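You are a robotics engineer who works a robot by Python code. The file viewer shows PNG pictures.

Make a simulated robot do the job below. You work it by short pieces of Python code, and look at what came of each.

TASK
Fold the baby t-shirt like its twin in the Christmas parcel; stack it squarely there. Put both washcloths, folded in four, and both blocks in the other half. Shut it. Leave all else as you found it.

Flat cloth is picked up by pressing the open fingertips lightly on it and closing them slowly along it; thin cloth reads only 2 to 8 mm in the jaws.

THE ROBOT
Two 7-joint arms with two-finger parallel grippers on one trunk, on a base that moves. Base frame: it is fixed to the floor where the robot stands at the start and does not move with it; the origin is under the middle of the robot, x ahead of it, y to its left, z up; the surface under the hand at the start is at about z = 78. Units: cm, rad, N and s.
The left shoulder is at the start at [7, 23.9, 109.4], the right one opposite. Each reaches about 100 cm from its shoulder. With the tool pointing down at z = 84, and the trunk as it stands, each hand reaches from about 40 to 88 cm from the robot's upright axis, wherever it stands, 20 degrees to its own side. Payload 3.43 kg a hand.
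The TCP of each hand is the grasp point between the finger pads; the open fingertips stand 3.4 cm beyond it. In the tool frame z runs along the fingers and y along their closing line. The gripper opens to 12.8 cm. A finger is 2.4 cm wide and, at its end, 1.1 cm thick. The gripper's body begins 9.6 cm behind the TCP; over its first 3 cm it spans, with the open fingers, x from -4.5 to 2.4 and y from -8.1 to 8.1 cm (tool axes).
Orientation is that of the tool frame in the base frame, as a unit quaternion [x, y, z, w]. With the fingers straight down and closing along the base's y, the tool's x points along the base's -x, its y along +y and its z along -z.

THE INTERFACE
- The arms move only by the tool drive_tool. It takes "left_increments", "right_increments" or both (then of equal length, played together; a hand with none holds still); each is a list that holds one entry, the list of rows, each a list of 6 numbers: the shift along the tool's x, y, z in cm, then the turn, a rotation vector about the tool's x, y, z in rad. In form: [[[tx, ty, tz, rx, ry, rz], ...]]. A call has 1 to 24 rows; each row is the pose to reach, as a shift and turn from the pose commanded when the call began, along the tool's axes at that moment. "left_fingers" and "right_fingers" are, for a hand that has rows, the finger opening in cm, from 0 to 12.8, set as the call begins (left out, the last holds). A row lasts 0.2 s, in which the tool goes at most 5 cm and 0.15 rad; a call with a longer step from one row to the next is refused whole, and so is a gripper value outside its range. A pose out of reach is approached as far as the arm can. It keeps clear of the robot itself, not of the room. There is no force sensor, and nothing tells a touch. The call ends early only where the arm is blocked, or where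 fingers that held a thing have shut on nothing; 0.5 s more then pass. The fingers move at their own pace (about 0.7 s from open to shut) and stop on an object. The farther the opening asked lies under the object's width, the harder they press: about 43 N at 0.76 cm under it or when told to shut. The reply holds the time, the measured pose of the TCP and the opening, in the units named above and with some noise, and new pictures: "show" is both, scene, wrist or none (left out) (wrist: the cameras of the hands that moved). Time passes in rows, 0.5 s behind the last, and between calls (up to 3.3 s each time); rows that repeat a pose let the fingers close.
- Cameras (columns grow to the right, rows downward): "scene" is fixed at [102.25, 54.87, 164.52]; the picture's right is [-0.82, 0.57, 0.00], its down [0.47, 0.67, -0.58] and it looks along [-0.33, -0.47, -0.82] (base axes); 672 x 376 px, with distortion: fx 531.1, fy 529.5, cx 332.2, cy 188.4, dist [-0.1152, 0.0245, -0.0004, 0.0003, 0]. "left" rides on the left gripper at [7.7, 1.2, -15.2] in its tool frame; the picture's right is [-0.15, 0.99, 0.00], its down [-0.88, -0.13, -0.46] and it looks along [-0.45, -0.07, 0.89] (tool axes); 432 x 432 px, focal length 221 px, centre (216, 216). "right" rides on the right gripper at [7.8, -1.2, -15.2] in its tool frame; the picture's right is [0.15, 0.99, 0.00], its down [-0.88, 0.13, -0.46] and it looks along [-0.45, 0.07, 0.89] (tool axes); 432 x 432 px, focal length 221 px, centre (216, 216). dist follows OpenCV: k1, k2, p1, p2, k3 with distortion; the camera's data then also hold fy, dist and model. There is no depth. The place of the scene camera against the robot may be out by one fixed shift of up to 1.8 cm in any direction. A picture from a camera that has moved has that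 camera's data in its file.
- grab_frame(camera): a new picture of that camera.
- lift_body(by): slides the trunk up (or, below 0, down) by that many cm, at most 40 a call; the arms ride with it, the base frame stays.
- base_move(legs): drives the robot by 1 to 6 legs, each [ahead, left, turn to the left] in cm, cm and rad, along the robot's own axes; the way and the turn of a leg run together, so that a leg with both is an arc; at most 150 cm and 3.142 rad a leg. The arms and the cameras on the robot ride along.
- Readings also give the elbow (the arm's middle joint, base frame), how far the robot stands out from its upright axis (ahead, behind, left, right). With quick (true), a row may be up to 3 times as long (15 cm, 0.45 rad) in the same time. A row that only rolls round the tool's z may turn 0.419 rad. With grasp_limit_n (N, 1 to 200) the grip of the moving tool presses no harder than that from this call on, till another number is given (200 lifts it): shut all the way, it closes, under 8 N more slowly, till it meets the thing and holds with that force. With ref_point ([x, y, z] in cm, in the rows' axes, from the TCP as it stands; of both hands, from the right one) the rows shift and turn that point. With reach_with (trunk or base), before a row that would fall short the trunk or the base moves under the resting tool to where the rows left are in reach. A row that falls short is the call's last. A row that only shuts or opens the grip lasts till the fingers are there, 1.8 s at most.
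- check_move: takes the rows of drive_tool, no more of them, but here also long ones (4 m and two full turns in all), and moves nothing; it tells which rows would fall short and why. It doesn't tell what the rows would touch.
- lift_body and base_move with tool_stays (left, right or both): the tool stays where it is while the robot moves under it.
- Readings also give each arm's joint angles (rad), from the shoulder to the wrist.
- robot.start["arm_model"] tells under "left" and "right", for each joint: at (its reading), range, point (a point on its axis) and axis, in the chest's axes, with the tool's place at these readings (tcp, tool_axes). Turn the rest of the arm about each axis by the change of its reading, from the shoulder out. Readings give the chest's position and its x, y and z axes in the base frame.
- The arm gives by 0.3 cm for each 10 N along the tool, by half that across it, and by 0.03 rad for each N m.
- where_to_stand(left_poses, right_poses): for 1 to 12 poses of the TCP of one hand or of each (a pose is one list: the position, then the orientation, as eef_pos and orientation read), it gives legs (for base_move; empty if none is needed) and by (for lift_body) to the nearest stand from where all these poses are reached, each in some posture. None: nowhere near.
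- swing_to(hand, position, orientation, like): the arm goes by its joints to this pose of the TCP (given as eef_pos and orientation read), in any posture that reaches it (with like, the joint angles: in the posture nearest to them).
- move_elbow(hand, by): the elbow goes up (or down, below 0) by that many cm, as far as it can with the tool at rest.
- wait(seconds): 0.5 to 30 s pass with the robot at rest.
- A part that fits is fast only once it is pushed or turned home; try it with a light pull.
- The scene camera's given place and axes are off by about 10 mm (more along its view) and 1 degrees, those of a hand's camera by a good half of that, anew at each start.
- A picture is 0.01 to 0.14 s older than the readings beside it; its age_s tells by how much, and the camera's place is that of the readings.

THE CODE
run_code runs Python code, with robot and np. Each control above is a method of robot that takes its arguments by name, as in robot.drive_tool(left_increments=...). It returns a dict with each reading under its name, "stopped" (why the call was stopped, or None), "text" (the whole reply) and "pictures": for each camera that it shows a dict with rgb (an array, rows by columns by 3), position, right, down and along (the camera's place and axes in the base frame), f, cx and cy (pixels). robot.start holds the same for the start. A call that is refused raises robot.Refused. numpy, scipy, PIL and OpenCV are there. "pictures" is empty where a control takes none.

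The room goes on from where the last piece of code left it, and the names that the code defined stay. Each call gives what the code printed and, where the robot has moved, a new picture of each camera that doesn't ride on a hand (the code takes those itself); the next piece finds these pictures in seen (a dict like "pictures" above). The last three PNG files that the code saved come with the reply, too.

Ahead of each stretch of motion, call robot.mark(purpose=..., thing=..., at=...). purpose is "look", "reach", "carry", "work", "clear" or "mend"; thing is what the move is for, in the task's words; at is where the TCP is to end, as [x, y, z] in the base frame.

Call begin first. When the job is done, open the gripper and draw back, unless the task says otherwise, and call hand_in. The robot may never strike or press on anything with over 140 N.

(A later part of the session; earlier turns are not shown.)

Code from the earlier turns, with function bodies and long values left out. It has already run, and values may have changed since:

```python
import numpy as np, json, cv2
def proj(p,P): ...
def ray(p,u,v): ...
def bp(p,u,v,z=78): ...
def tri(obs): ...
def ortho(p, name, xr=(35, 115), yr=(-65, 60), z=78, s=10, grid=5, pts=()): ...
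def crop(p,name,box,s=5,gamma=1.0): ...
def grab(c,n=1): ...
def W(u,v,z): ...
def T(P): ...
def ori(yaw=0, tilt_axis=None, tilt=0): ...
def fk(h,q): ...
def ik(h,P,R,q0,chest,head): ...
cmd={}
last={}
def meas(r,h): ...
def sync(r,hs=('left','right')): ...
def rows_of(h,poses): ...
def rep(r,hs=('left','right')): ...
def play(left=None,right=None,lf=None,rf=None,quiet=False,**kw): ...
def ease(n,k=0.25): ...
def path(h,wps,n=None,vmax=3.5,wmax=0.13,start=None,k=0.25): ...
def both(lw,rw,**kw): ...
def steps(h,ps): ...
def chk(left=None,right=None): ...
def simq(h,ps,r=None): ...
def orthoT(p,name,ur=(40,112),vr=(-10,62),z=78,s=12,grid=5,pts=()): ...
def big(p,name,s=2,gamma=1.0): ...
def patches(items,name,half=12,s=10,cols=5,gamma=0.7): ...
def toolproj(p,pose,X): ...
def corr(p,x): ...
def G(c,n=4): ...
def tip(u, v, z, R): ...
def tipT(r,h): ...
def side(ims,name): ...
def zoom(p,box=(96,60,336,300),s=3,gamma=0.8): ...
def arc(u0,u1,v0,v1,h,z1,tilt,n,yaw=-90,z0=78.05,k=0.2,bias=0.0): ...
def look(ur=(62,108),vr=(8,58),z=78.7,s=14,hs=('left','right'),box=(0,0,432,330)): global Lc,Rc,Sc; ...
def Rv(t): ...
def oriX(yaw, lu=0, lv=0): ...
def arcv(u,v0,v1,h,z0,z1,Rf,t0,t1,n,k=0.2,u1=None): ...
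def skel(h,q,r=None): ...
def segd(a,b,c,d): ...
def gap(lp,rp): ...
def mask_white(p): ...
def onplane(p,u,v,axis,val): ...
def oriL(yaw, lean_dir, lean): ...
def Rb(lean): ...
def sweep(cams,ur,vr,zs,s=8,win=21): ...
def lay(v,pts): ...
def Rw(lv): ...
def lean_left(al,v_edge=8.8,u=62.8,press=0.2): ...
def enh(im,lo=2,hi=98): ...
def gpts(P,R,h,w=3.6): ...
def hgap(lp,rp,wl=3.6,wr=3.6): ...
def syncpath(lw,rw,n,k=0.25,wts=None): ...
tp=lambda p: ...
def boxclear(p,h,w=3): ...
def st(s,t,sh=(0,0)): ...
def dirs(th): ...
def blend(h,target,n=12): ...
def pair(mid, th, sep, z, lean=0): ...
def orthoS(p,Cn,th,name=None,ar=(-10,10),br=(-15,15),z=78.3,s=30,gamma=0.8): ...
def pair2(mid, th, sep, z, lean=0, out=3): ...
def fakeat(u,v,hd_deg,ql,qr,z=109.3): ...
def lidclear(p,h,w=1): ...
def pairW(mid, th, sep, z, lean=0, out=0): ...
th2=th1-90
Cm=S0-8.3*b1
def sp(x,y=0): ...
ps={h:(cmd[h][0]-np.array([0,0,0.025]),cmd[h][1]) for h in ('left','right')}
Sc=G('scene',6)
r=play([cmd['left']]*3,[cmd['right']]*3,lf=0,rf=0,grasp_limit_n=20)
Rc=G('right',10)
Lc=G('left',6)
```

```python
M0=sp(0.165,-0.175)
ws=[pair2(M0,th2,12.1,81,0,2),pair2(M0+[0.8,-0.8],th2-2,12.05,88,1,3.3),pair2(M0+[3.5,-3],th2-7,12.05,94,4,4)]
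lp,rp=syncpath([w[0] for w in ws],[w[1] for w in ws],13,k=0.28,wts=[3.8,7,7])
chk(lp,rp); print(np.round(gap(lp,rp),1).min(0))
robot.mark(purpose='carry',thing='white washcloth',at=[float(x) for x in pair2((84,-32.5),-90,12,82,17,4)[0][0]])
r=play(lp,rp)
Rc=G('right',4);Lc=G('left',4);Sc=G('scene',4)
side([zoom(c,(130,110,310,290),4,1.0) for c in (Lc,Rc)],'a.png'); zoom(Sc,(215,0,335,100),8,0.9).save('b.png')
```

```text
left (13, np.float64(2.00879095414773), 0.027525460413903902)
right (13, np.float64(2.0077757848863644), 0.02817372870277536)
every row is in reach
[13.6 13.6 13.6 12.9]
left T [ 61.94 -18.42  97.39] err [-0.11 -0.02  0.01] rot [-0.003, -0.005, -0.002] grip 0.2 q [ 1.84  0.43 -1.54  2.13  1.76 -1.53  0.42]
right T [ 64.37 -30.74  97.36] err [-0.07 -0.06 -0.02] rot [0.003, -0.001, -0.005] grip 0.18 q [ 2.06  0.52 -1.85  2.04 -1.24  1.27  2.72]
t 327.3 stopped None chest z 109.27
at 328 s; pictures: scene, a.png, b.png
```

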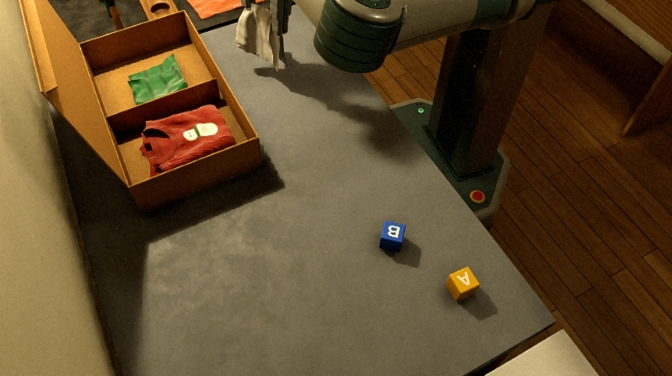

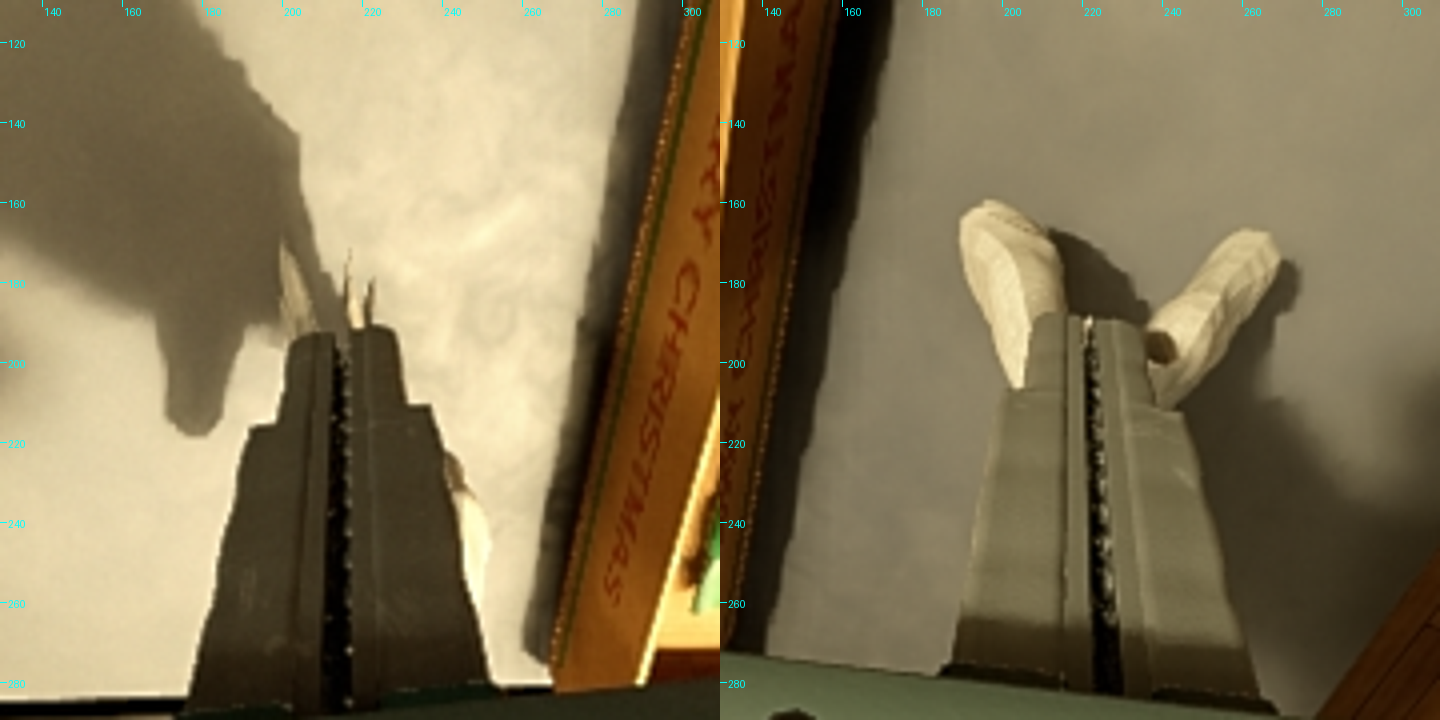

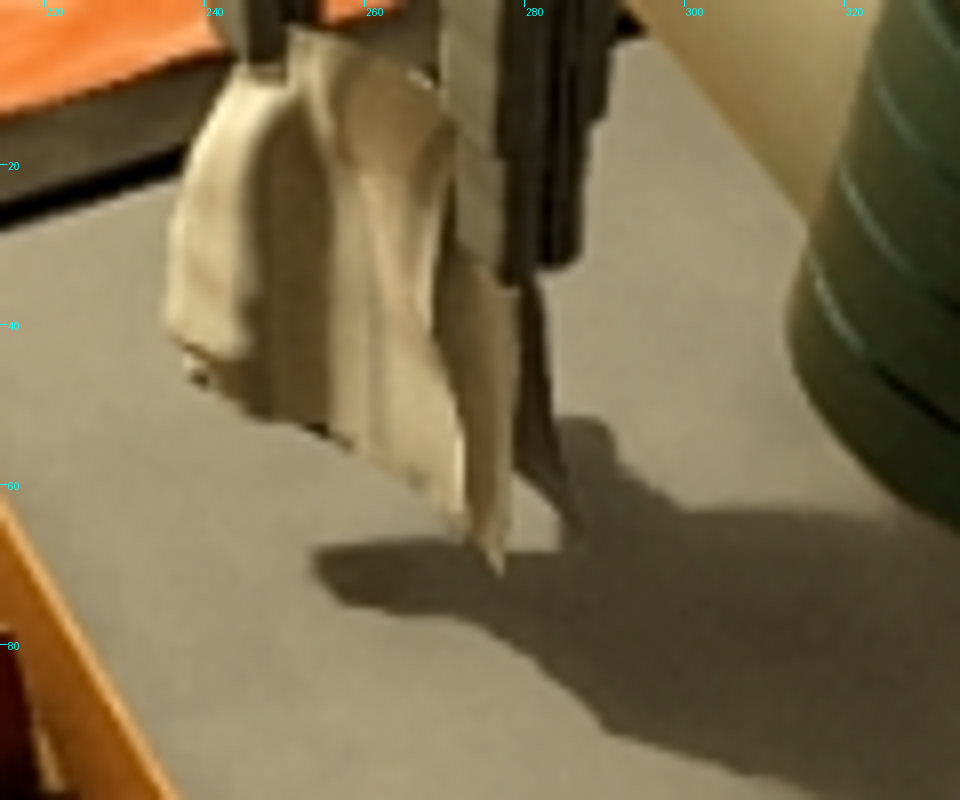

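```python
prof=[(68,-28,99.5,9,-84),(78,-31.3,101,16,-89),(88,-32.5,98.3,29,-90),(94.5,-32.5,94,36,-90),(96.5,-32.5,91.5,37,-90)]
wb=[pair2((u,v),t_,12.05,z,t,4) for u,v,z,t,t_ in prof]
lp,rp=syncpath([w[0] for w in wb],[w[1] for w in wb],19,k=0.25)
chk(lp,rp); print(np.round(gap(lp,rp),1).min(0), np.min([lidclear(p,'left') for p in lp],0))
r=play(lp,rp)
Rc=G('right',4);Lc=G('left',4);Sc=G('scene',4)
side([zoom(Lc,(110,110,290,290),4,0.9),zoom(Rc,(130,110,310,290),4,0.9)],'a.png'); zoom(Sc,(90,25,190,115),9,0.7).save('b.png')
```

```text
left (19, np.float64(2.944541049772878), 0.06343389346124624)
right (19, np.float64(2.837776873981082), 0.06376063004511213)
every row is in reach
[15.8 15.8 15.8 13.9] [ 6.5  4.3 10.5 11.7]
left T [ 94.34 -26.33  94.32] err [-0.11 -0.09  0.12] rot [0.0, -0.006, -0.006] grip 0.2 q [ 1.74  0.2  -1.73  1.39  1.12 -1.24 -0.17]
right T [ 94.42 -38.94  94.21] err [-0.03 -0.18  0.01] rot [0.003, 0.004, -0.0] grip 0.18 q [ 1.86  0.48 -1.94  1.49 -1.82  0.91  2.64]
t 332.7 stopped None chest z 109.33
at 334 s; pictures: scene, a.png, b.png
```

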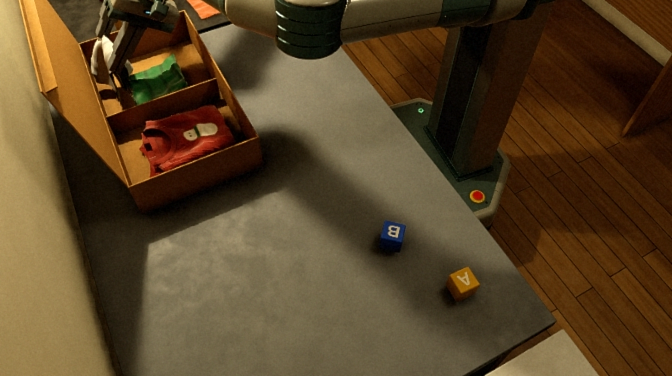

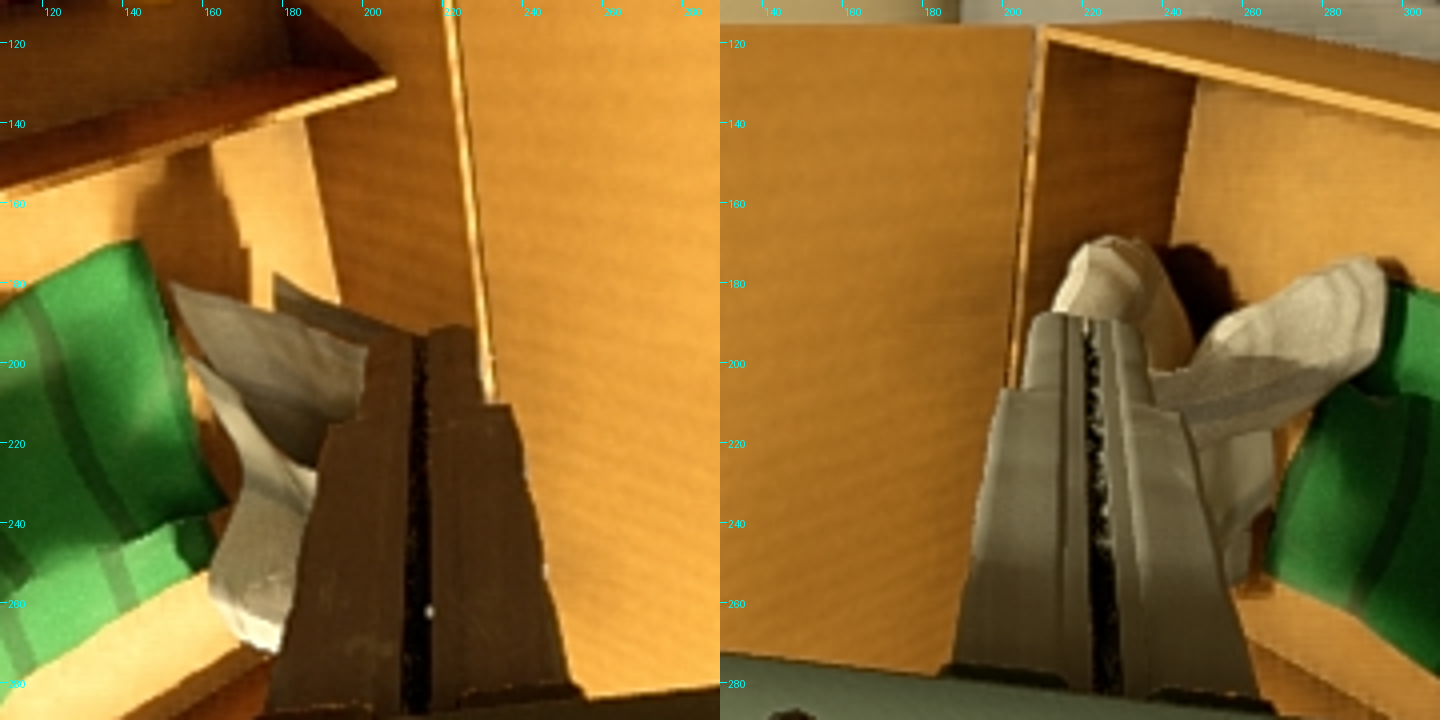

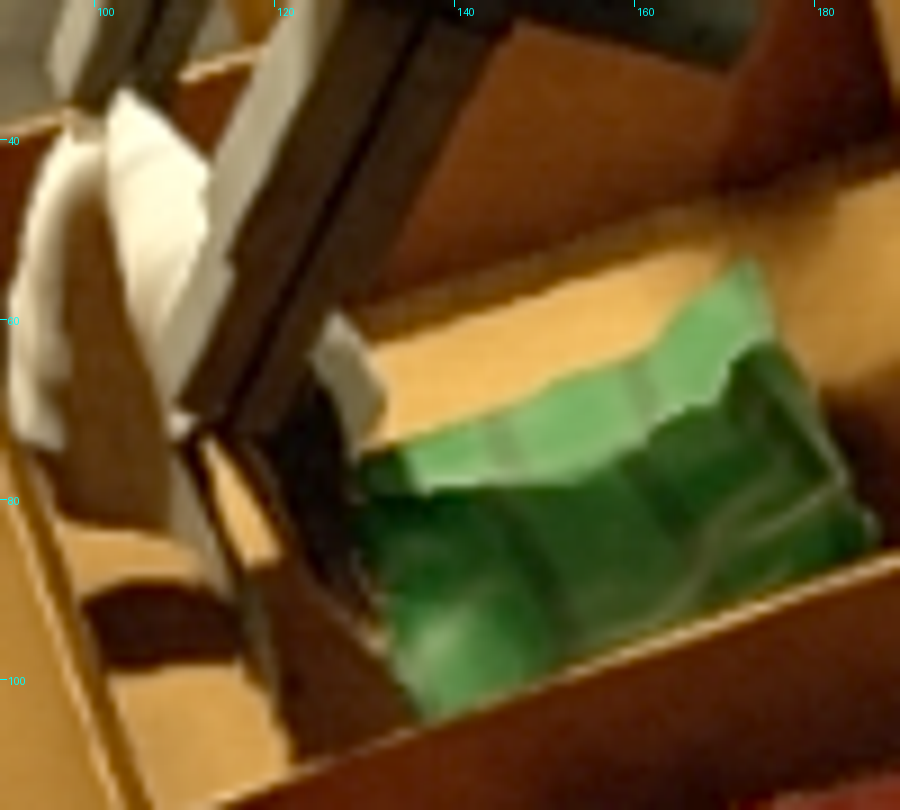

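```python
print(tipT(last['r'],'left'),tipT(last['r'],'right'))
X,e=tri([(Rc,295,176),(Sc,130,67)]); print('near fold corner',T(X),e)
X,e=tri([(Rc,295,176),(Lc,163,263)]); print('near fold corner',T(X),e)
X,e=tri([(Rc,222,169),(Sc,92,72)]); print('far fold corner',T(X),e)
X,e=tri([(Lc,152,180),(Sc,133,97)]); print('near margin',T(X),e)
X,e=tri([(Lc,178,177),(Sc,120,105)]); print('far margin',T(X),e)
X,e=tri([(Lc,166,235),(Sc,128,79)]); print('green top corner',T(X),e)
```

```text
[ 96.4  -26.58  91.63] [ 96.45 -38.7   91.5 ]
near fold corner [ 93.03 -39.43  80.39] [array([3.1, 1.4]), array([-1.7,  0.1])]
near fold corner [ 93.08 -39.44  80.21] [array([3.3, 0.8]), array([ 2.5, -0.9])]
far fold corner [101.48 -38.28  83.55] [array([3.4, 1.7]), array([-2.2, -0.5])]
near margin [ 94.2  -25.62  82.97] [array([3.8, 0.5]), array([1.9, 0.4])]
far margin [ 97.8  -26.8   81.29] [array([-0.1, -0. ]), array([-0.1, -0. ])]
green top corner [ 94.09 -34.28  81.24] [array([0.3, 0. ]), array([0.2, 0. ])]
at 334 s; pictures: none, as the robot has not moved
```

```python
print(T(bp(Lc,152,180,81.8)),T(bp(Lc,170,232,81.3)),T(bp(Lc,157,200,81.8)))
def pz(u,v,z,t,dl,sep=12.05):
    w=pair2((u,v),-90,sep,z,t,4); return (w[0][0]+np.array([0,0,dl]),w[0][1]),w[1]
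prof=[(95.3,91.2,37,0.3),(94.8,89.7,37,0.7),(93.8,89.0,37,0.8),(91.8,88.8,37,0.8),(89.3,88.2,34,0.8),(87.2,86.7,30,0.7)]
wb=[pz(u,-32.5,z,t,dl) for u,z,t,dl in prof]
lp,rp=syncpath([w[0] for w in wb],[w[1] for w in wb],14,k=0.2)
chk(lp,rp)
r=play(lp,rp)
Rc=G('right',4);Lc=G('left',4);Sc=G('scene',4)
side([zoom(Lc,(130,110,310,290),4,0.9),zoom(Rc,(130,110,310,290),4,0.9)],'a.png'); zoom(Sc,(100,25,200,115),9,0.7).save('b.png')
```

```text
[ 94.17 -25.84  81.8 ] [ 94.72 -34.05  81.3 ] [ 94.07 -28.5   81.8 ]
left (14, np.float64(0.9930501321992183), 0.027347152395733387)
right (14, np.float64(1.0758438630932878), 0.02734715239573344)
every row is in reach
left T [ 85.47 -26.28  90.42] err [-0.03 -0.04  0.09] rot [-0.002, -0.003, -0.006] grip 0.2 q [ 1.71  0.25 -1.73  1.63  1.17 -1.33 -0.01]
right T [ 85.45 -38.9   89.58] err [-0.05 -0.13 -0.05] rot [0.0, -0.002, -0.004] grip 0.18 q [ 1.87  0.56 -1.99  1.76 -1.85  0.98  2.8 ]
t 338.4 stopped None chest z 109.39
at 338 s; pictures: scene, a.png, b.png
```

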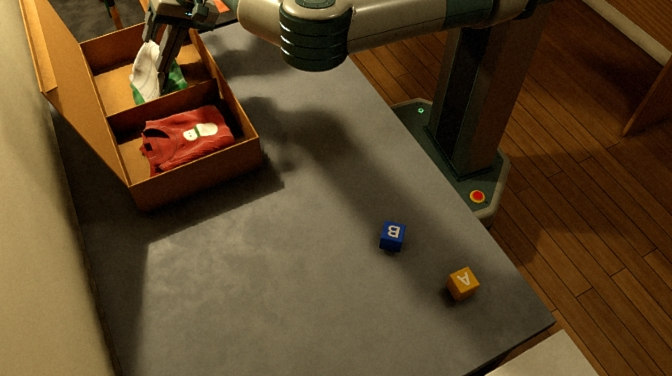

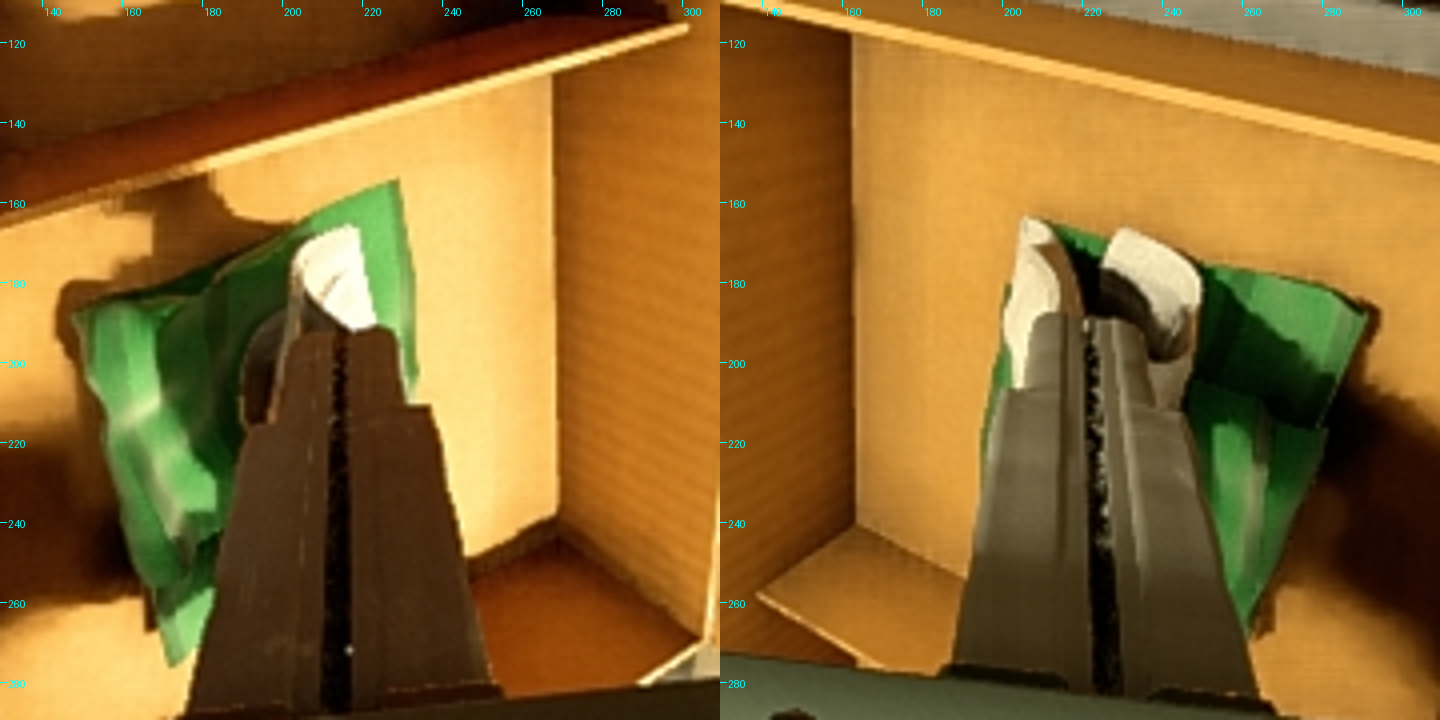

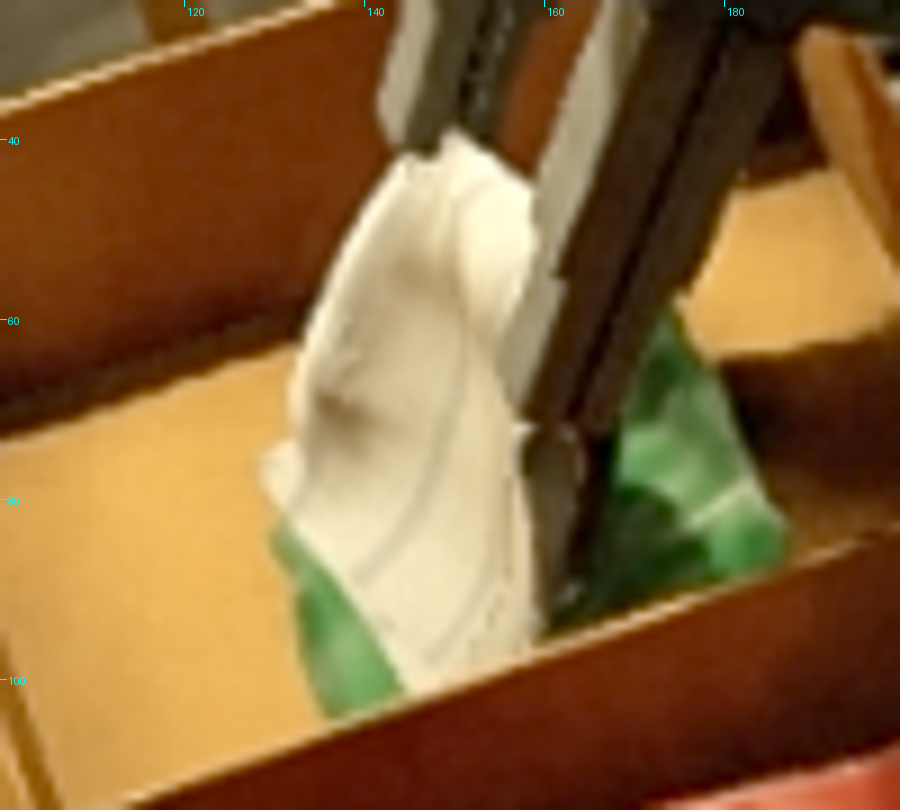

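```python
prof=[(85.2,84.6,24,0.6),(83.8,82.6,19.5,0.5),(83.2,81.3,17,0.5)]
wb=[pz(u,-32.5,z,t,dl,12.1) for u,z,t,dl in prof]
lp,rp=syncpath([w[0] for w in wb],[w[1] for w in wb],9,k=0.25)
chk(lp,rp); print(np.min([lidclear(p,'right',2.8) for p in rp],0))
r=play(lp,rp)
Rc=G('right',4);Lc=G('left',4);Sc=G('scene',4)
side([zoom(Lc,(160,110,340,290),4,1.3),zoom(Rc,(100,110,280,290),4,1.3)],'a.png'); zoom(Sc,(110,30,200,120),9,1.0).save('b.png')
```

```text
left (9, np.float64(0.9357816347661132), 0.03675014350380951)
right (9, np.float64(0.8992571313726948), 0.036750143503809375)
every row is in reach
[11.8 11.9 19.4  2.3]
left T [ 82.1  -26.28  85.13] err [-0.1  -0.07  0.09] rot [0.001, -0.001, -0.004] grip 0.2 q [ 1.63  0.24 -1.7   1.57  1.33 -1.35 -0.1 ]
right T [ 82.11 -38.91  84.48] err [-0.09 -0.13 -0.06] rot [0.001, 0.001, -0.005] grip 0.18 q [ 1.82  0.54 -2.01  1.7  -1.63  1.03  2.66]
t 340.7 stopped None chest z 109.29
at 341 s; pictures: scene, a.png, b.png
```

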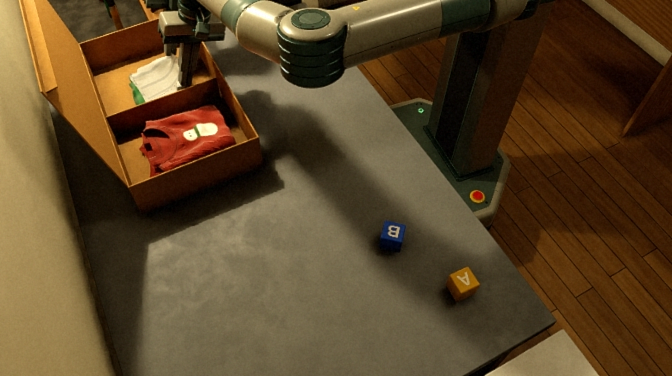

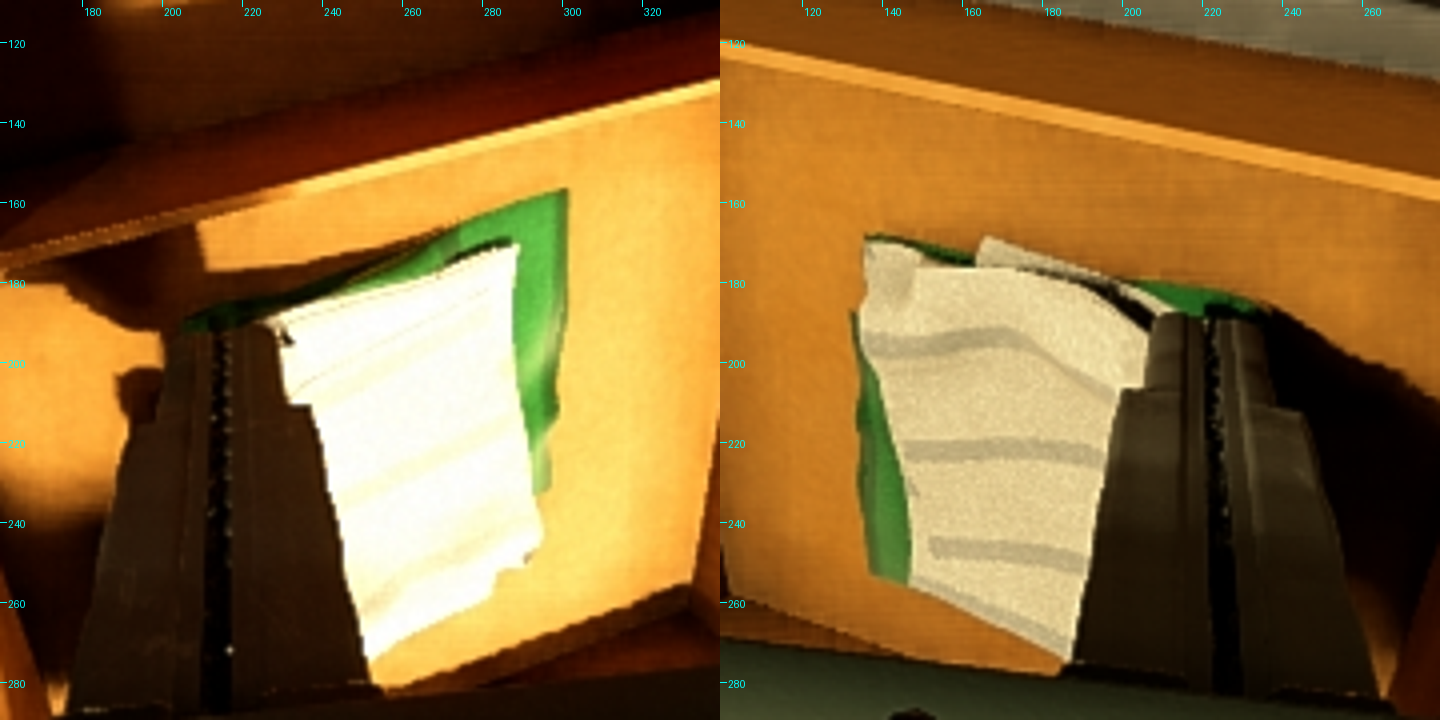

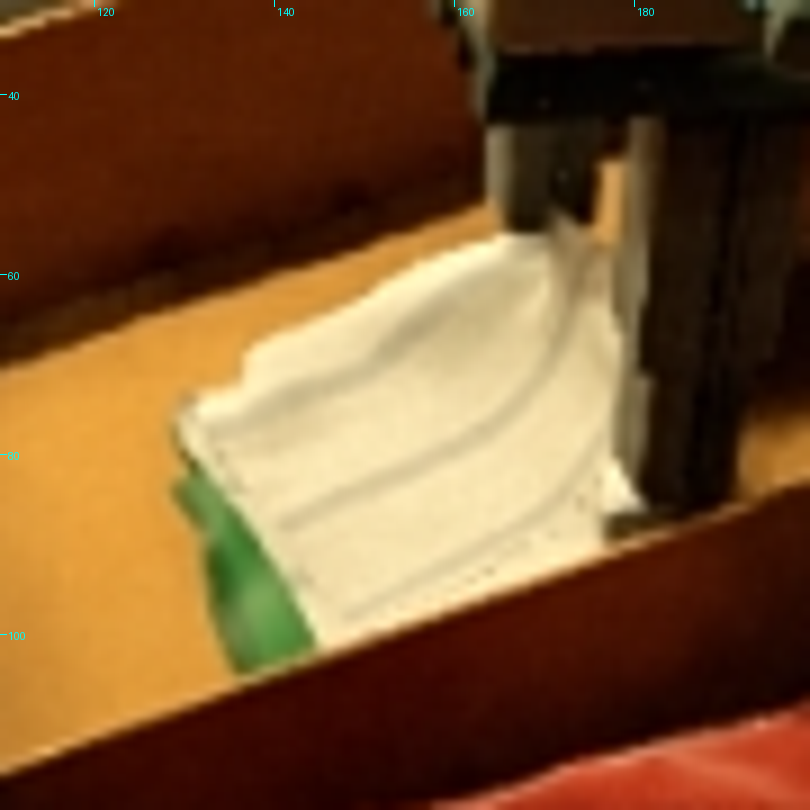

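```python
Rc=G('right',8);Lc=G('left',8);Sc=G('scene',8)
for nm,q,s_,z in (('bottom corner',(165,168.5),(136.5,69),79),('top corner',(136,170),(129.5,75),79.3),('top left corner',(147,256),None,80.2)):
    print(nm,T(bp(Rc,*q,z)), (T(tri([(Rc,*q),(Sc,*s_)])[0]) if s_ else ''))
print('left top corner',T(bp(Lc,288,170,80.2)),'green',T(bp(Lc,301,157,79.3)))
side([orthoT(c,None,ur=(76,101),vr=(-45,-21),z=79.6,s=30) for c in (Lc,Rc)],'a.png')
zoom(Rc,(120,155,250,225),9,1.2).save('b.png')
```

```text
bottom corner [ 90.09 -39.48  79.  ] [ 90.87 -39.45  78.72]
top corner [ 93.52 -38.6   79.3 ] [ 93.57 -38.42  78.98]
top left corner [ 91.96 -27.29  80.2 ] 
left top corner [ 91.74 -25.78  80.2 ] green [ 93.92 -25.07  79.3 ]
at 341 s; pictures: a.png, b.png
```

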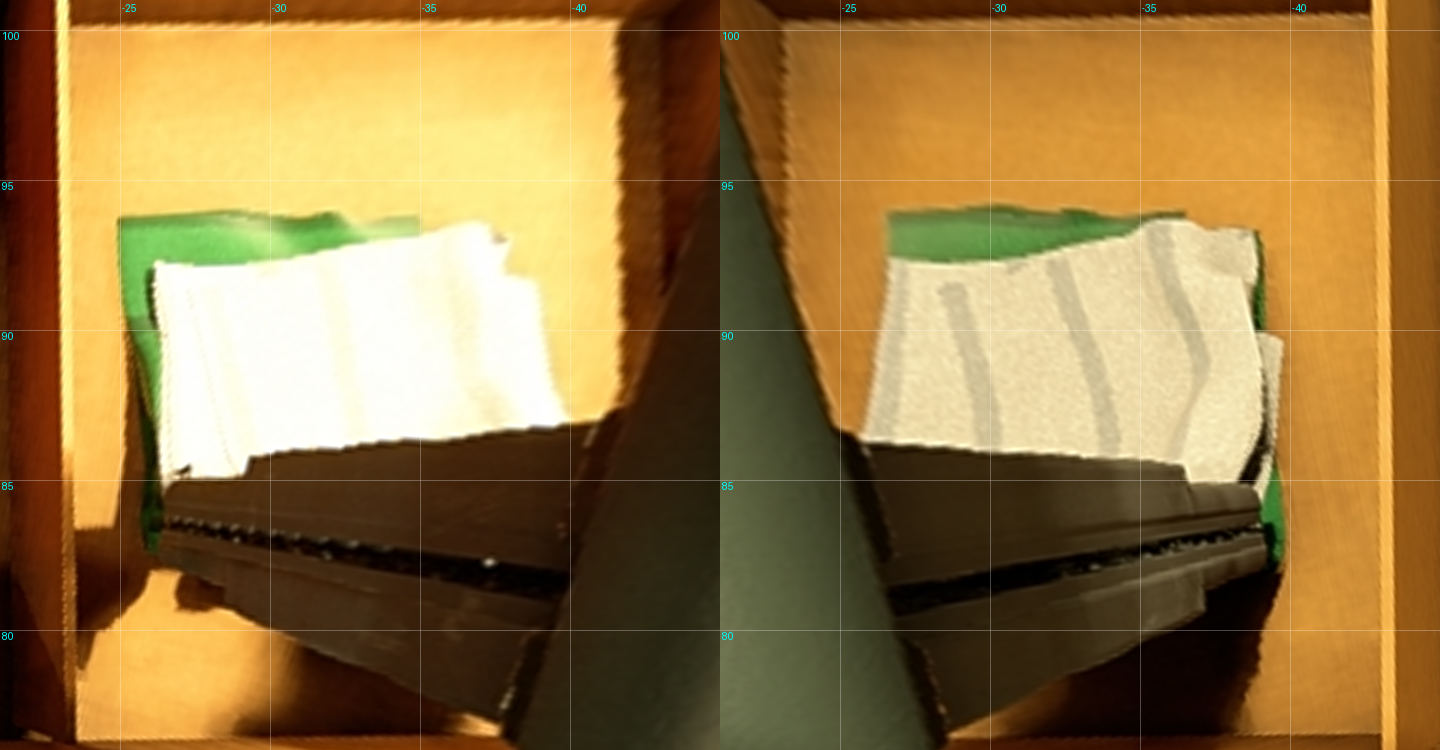

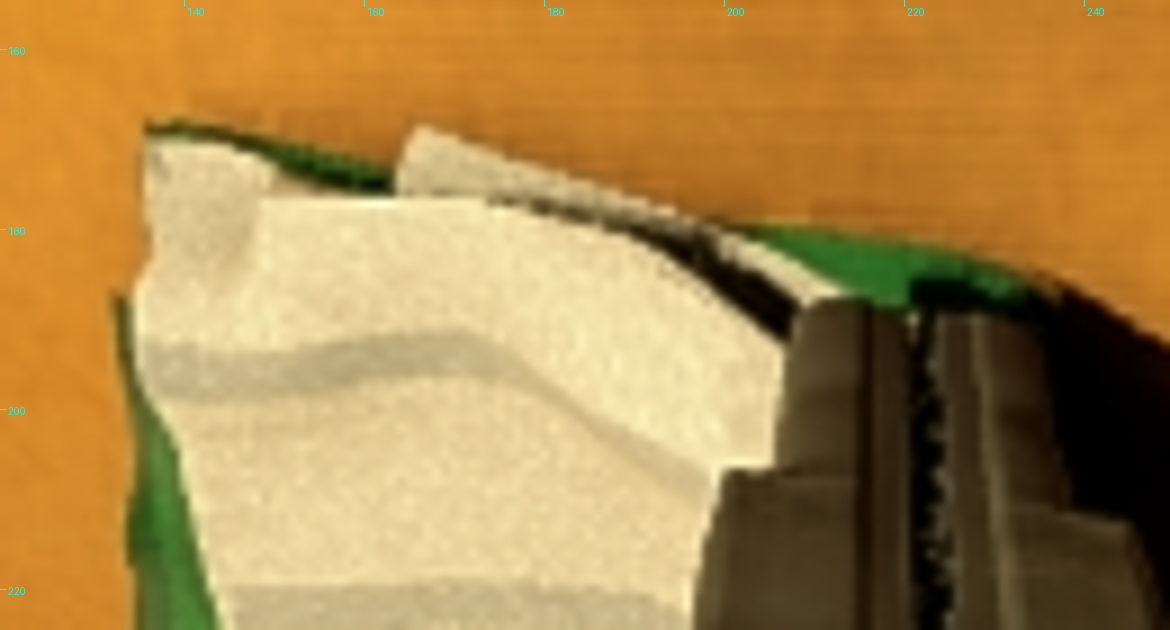

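```python
L1=pz(82.9,-32.5,81.2,13,0.5,12.1)[0]; R1=pz(81.55,-32.5,81.2,10,0.5,12.0)[1]
lp,rp=syncpath([L1],[R1],5)
print(lidclear(R1,'right',2.6),lidclear(L1,'left',2.6))
robot.mark(purpose='work',thing='white washcloth',at=[float(x) for x in R1[0]])
r=play(lp,rp)
RB=oriL(-45,(-0.707,0.707),30)
lw=[pz(82.9,-32.5,81.5,13,0.5,12.1)[0],pz(82.4,-32.3,86,11,0.5,12.3)[0],tip(80.5,-23,92.5,oriX(-88,-9,5)),tip(73,-5,95,oriX(-74,-13,11)),tip(64,16,92,oriX(-56,-18,18)),tip(59.3,29,86.5,RB)]
rw=[pz(81.55,-32.5,81.5,10,0.5,12)[1],pz(81.3,-32.7,86,9,0.5,12.3)[1],tip(80,-39.5,92.5,oriX(-267,-8,-4)),tip(73,-41,96,oriX(-258,-6,-3)),tip(65,-42,97.5,oriX(-245,-3,-1)),tip(61,-42,98,ori(-238))]
lp,rp=syncpath(lw,rw,24,k=0.15,wts=[1.4,2.2,2.4,5,5.6,4.2])
chk(lp,rp); print(hgap(lp[:12],rp[:12],2.6,2.6),np.round(gap(lp,rp),1).min(0))
print(np.array([[lidclear(p,h,2.6)[3] for p in ps[:16]] for h,ps in (('left',lp),('right',rp))]))
Rc=G('right',4);Lc=G('left',4)
side([orthoT(c,None,ur=(76,101),vr=(-45,-21),z=79.6,s=30) for c in (Lc,Rc)],'a.png')
```

```text
[16.3 15.5 20.8  1.7] [15.7 15.  20.2  2.7]
left T [ 82.01 -26.28  85.13] err [-0.12 -0.07  0.13] rot [0.001, -0.009, -0.001] grip 0.19 q [ 1.62  0.23 -1.68  1.52  1.4  -1.37 -0.15]
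right T [ 80.93 -38.84  84.52] err [-0.03 -0.1  -0.02] rot [0.003, 0.003, -0.002] grip 0.18 q [ 1.81  0.52 -1.98  1.64 -1.48  1.11  2.55]
t 342.2 stopped None chest z 109.29
left (24, np.float64(4.641494105594311), 0.06850680136383873)
right (24, np.float64(3.2271303367727993), 0.043341771633624515)
every row is in reach
[ 4.8  4.8  4.8  4.9  5.3  6.1  8.  10.2 13.5 17.6 22.1 26.5] [15.8 15.8 15.8 13.9]
[[ 2.7  2.7  2.8  3.   3.3  3.4  4.4  5.4  6.   6.7  7.4  7.9  8.2  8.4  8.8  9.3]
 [ 1.7  1.7  1.7  1.9  2.2  2.4  4.   5.5  6.4  7.4  8.2  8.9  9.4 10.  10.6 11.4]]
at 342 s; pictures: scene, a.png
```

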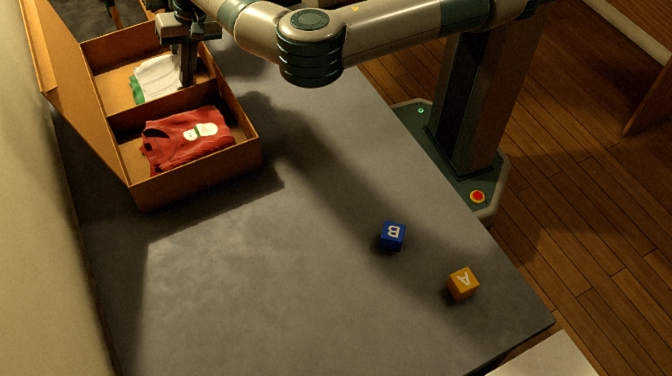

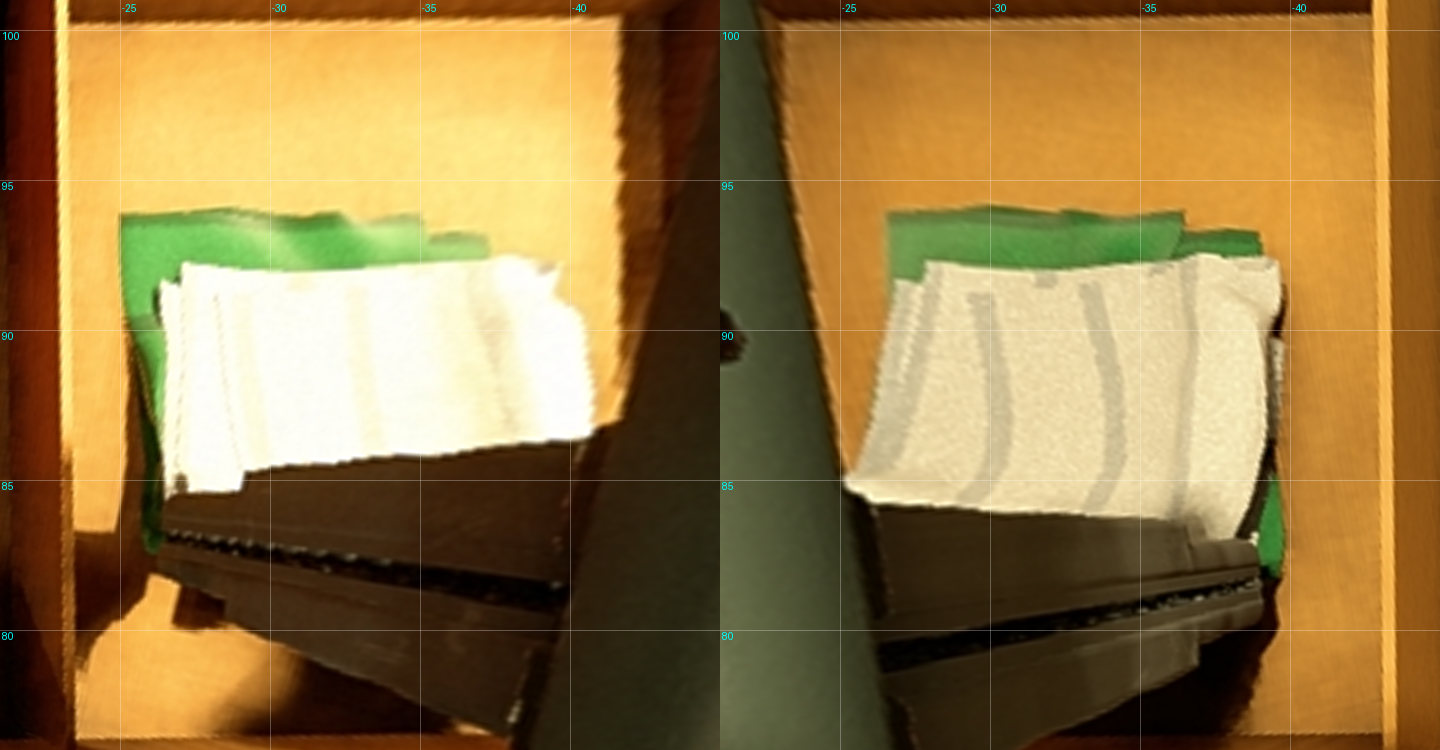

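```python
robot.mark(purpose='reach',thing='blue block',at=[float(x) for x in lp[-1][0]])
r=play(lp,rp,lf=2.6,rf=2.6,grasp_limit_n=200); sync(r)
Rc=G('right',4);Lc=G('left',6);Sc=G('scene',6)
side([zoom(c,(0,0,432,330),2) for c in (Lc,Rc)],'a.png'); zoom(Sc,(70,10,270,210),5,0.9).save('b.png')
orthoT(Lc,'c.png',ur=(46,72),vr=(20,50),z=82,s=28)
```

```text
left T [58.21 30.2  89.41] err [ 0.12 -0.   -0.03] rot [-0.001, -0.004, -0.006] grip 2.58 q [ 1.67  1.91 -1.62  2.19  1.79 -1.14 -0.45]
right T [ 60.9  -42.15 101.34] err [-0.1  -0.15 -0.06] rot [0.004, -0.002, -0.004] grip 2.58 q [ 2.14  0.76 -1.84  2.1  -1.16  1.48  2.18]
t 348.4 stopped None chest z 109.39
at 348 s; pictures: scene, a.png, b.png, c.png
```

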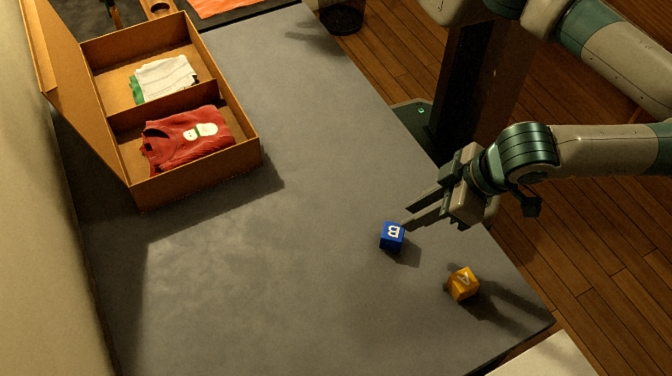

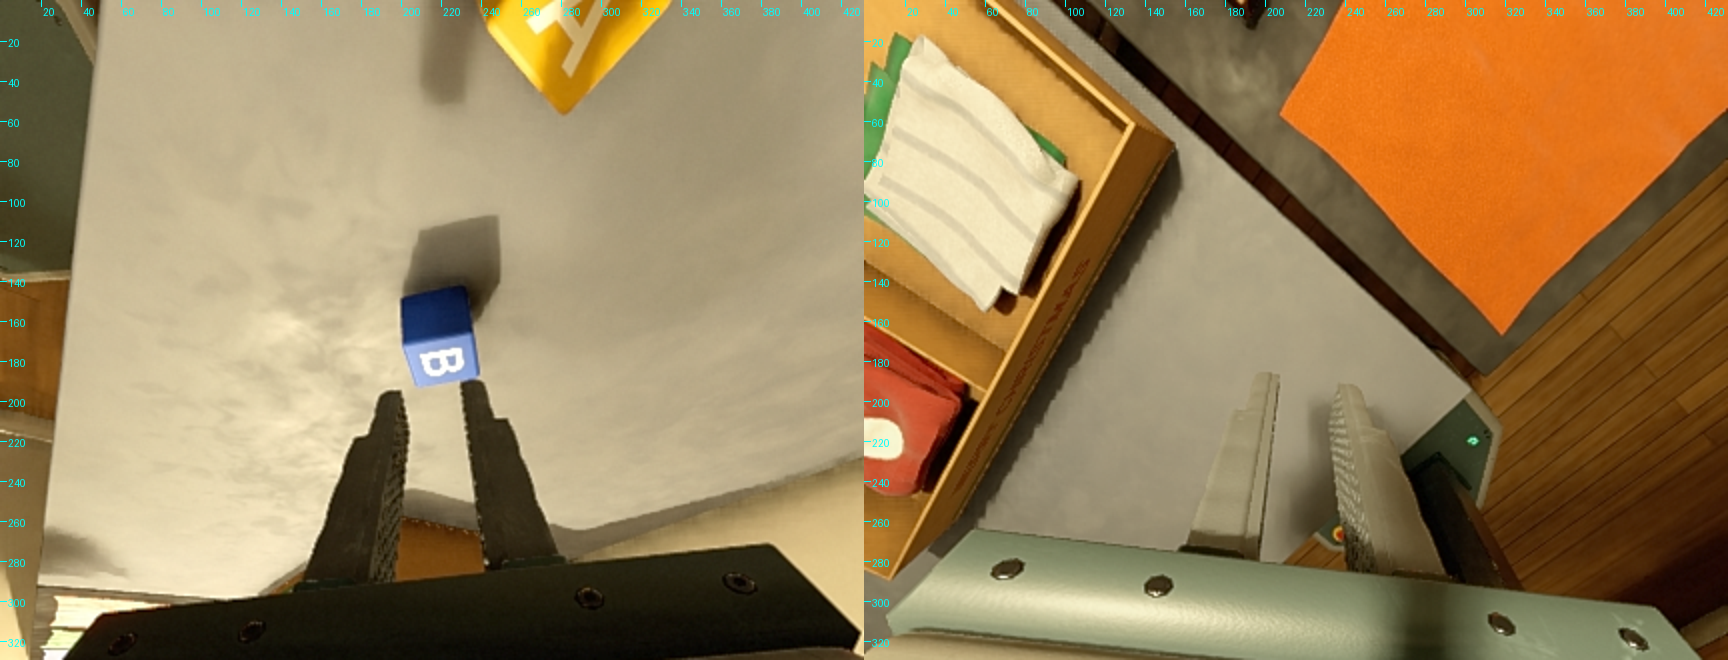

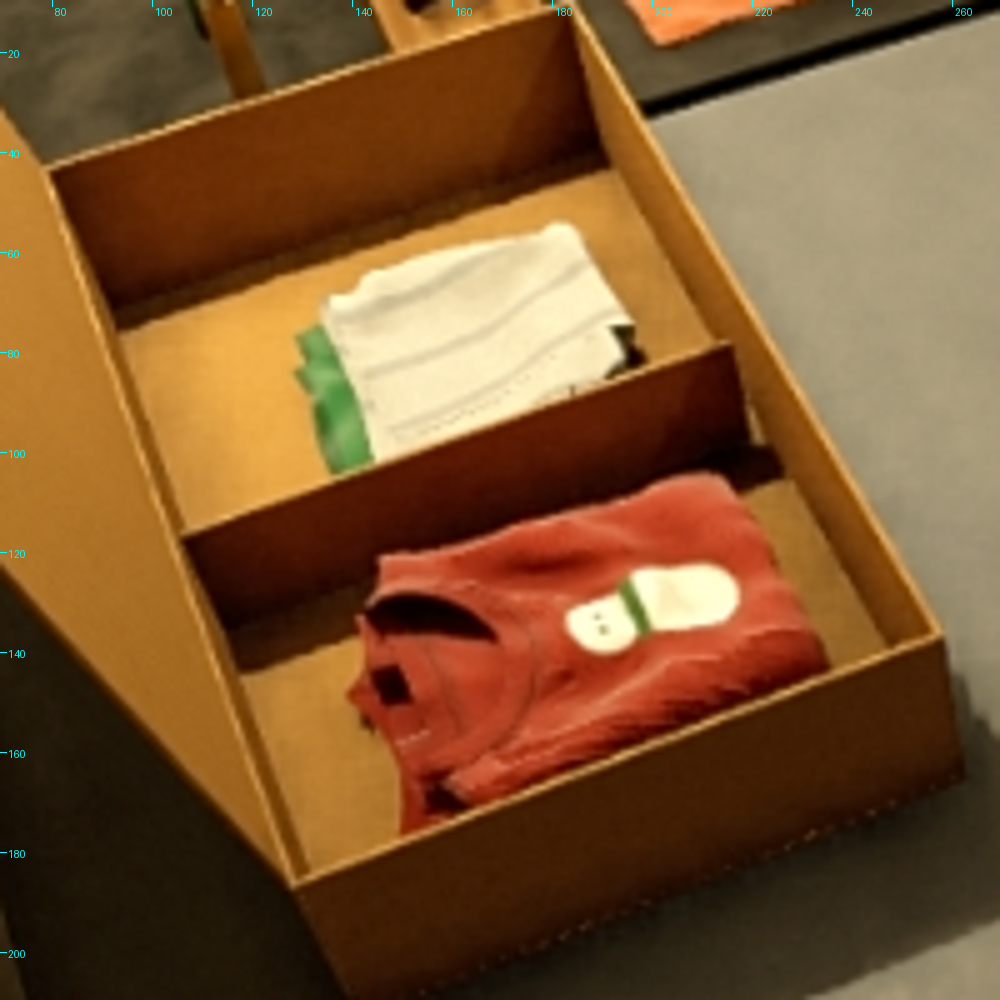

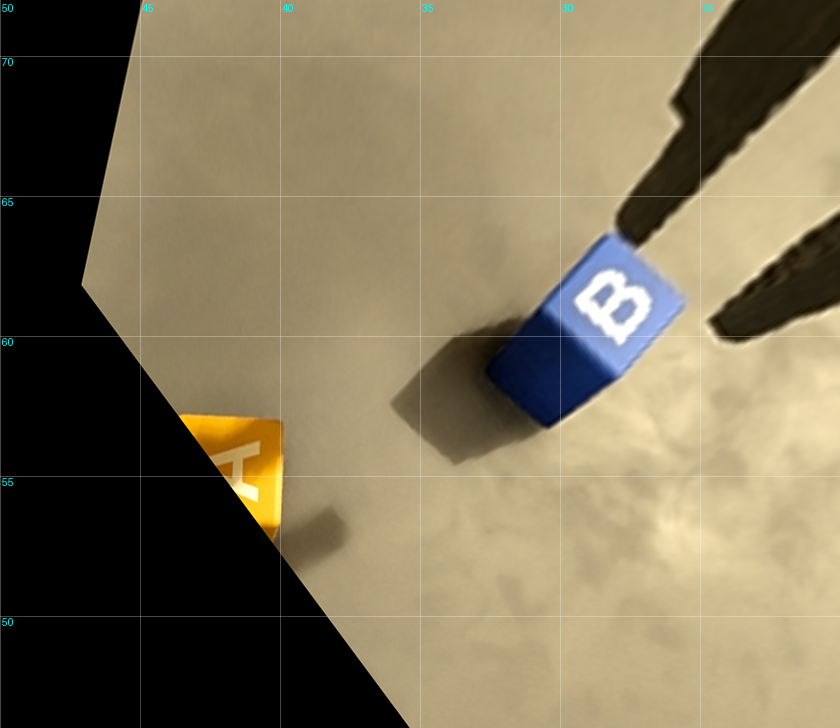

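```python
def blockpose(c,yaw,z,lean=30,back=0):
    f=np.array([np.cos(np.radians(yaw)),np.sin(np.radians(yaw))]); R=oriL(yaw,-f,lean)
    P,R=tip(*(np.array(c)+0.6*f),z,R); return (P-back*R[:,2],R)
cB=(61.15,28.05); yB=-41.5
lp=path('left',[blockpose(cB,yB,79.2,back=5),blockpose(cB,yB,79.2)],n=9)
dest=[blockpose(cB,yB,86),blockpose((72,8),-25,94),blockpose((88,-24),-6,94),blockpose((96.5,-34),0,88),blockpose((97.5,-34.3),0,79.45)]
chk(lp+dest); print(np.round(simq('left',lp+dest)[-6:],2)); print([lidclear(p,'left',5.4) for p in dest[-2:]], np.round(gap(lp+dest,[cmd['right']]*14).min(1)[-5:],1),hgap(dest,[cmd['right']]*5))
```

```text
left (14, np.float64(36.04747189812732), 0.3316125578789227)
every row is in reach
[[ 1.6   1.82 -1.81  2.17  1.62 -0.9  -0.34  0.  ]
 [ 1.67  1.84 -1.65  2.19  1.71 -1.1  -0.31  0.  ]
 [ 1.79  1.23 -1.57  2.29  1.41 -1.29  0.77  0.  ]
 [ 1.75  0.27 -1.62  1.56  1.24 -1.42  1.32  0.  ]
 [ 1.64 -0.09 -1.66  0.9   1.21 -1.3   1.16  0.  ]
 [ 1.52 -0.13 -1.71  0.79  1.15 -1.19  1.15  0.  ]]
[array([ 3.6,  3.6, 13.8, 11. ]), array([ 2.3,  5.5, 17.2,  5. ])] [75.5 53.3 24.2 23.5 24.7] [59.6 35.8  8.6  9.5 13.3]
at 348 s; pictures: scene
```

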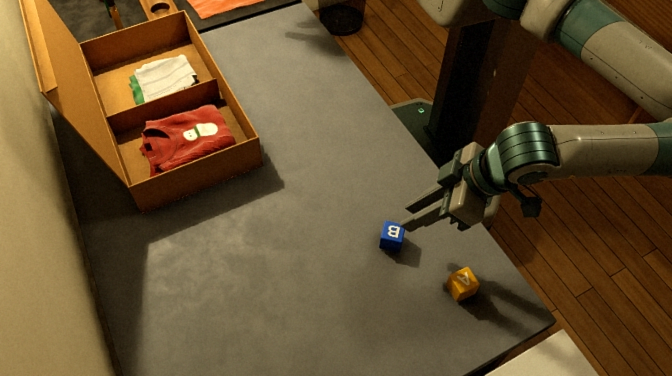

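```python
robot.mark(purpose='reach',thing='blue block',at=[float(x) for x in lp[-1][0]])
r=play(left=lp,lf=6.5)
r=play(left=[cmd['left']]*2,lf=0,grasp_limit_n=15)
Lc=G('left',3); zoom(Lc,(116,100,316,300),4,0.9).save('a.png')
```

```text
left T [60.33 28.79 82.1 ] err [ 0.01  0.01 -0.04] rot [-0.004, 0.002, 0.005] grip 6.49 q [ 1.6   1.84 -1.8   2.18  1.62 -0.91 -0.34]
t 350.6 stopped None chest z 109.34
left T [60.37 28.78 82.14] err [ 0.05  0.   -0.  ] rot [0.0, 0.002, 0.003] grip 3.93 q [ 1.6   1.84 -1.8   2.18  1.61 -0.91 -0.33]
t 352.9 stopped None chest z 109.35
at 353 s; pictures: scene, a.png
```

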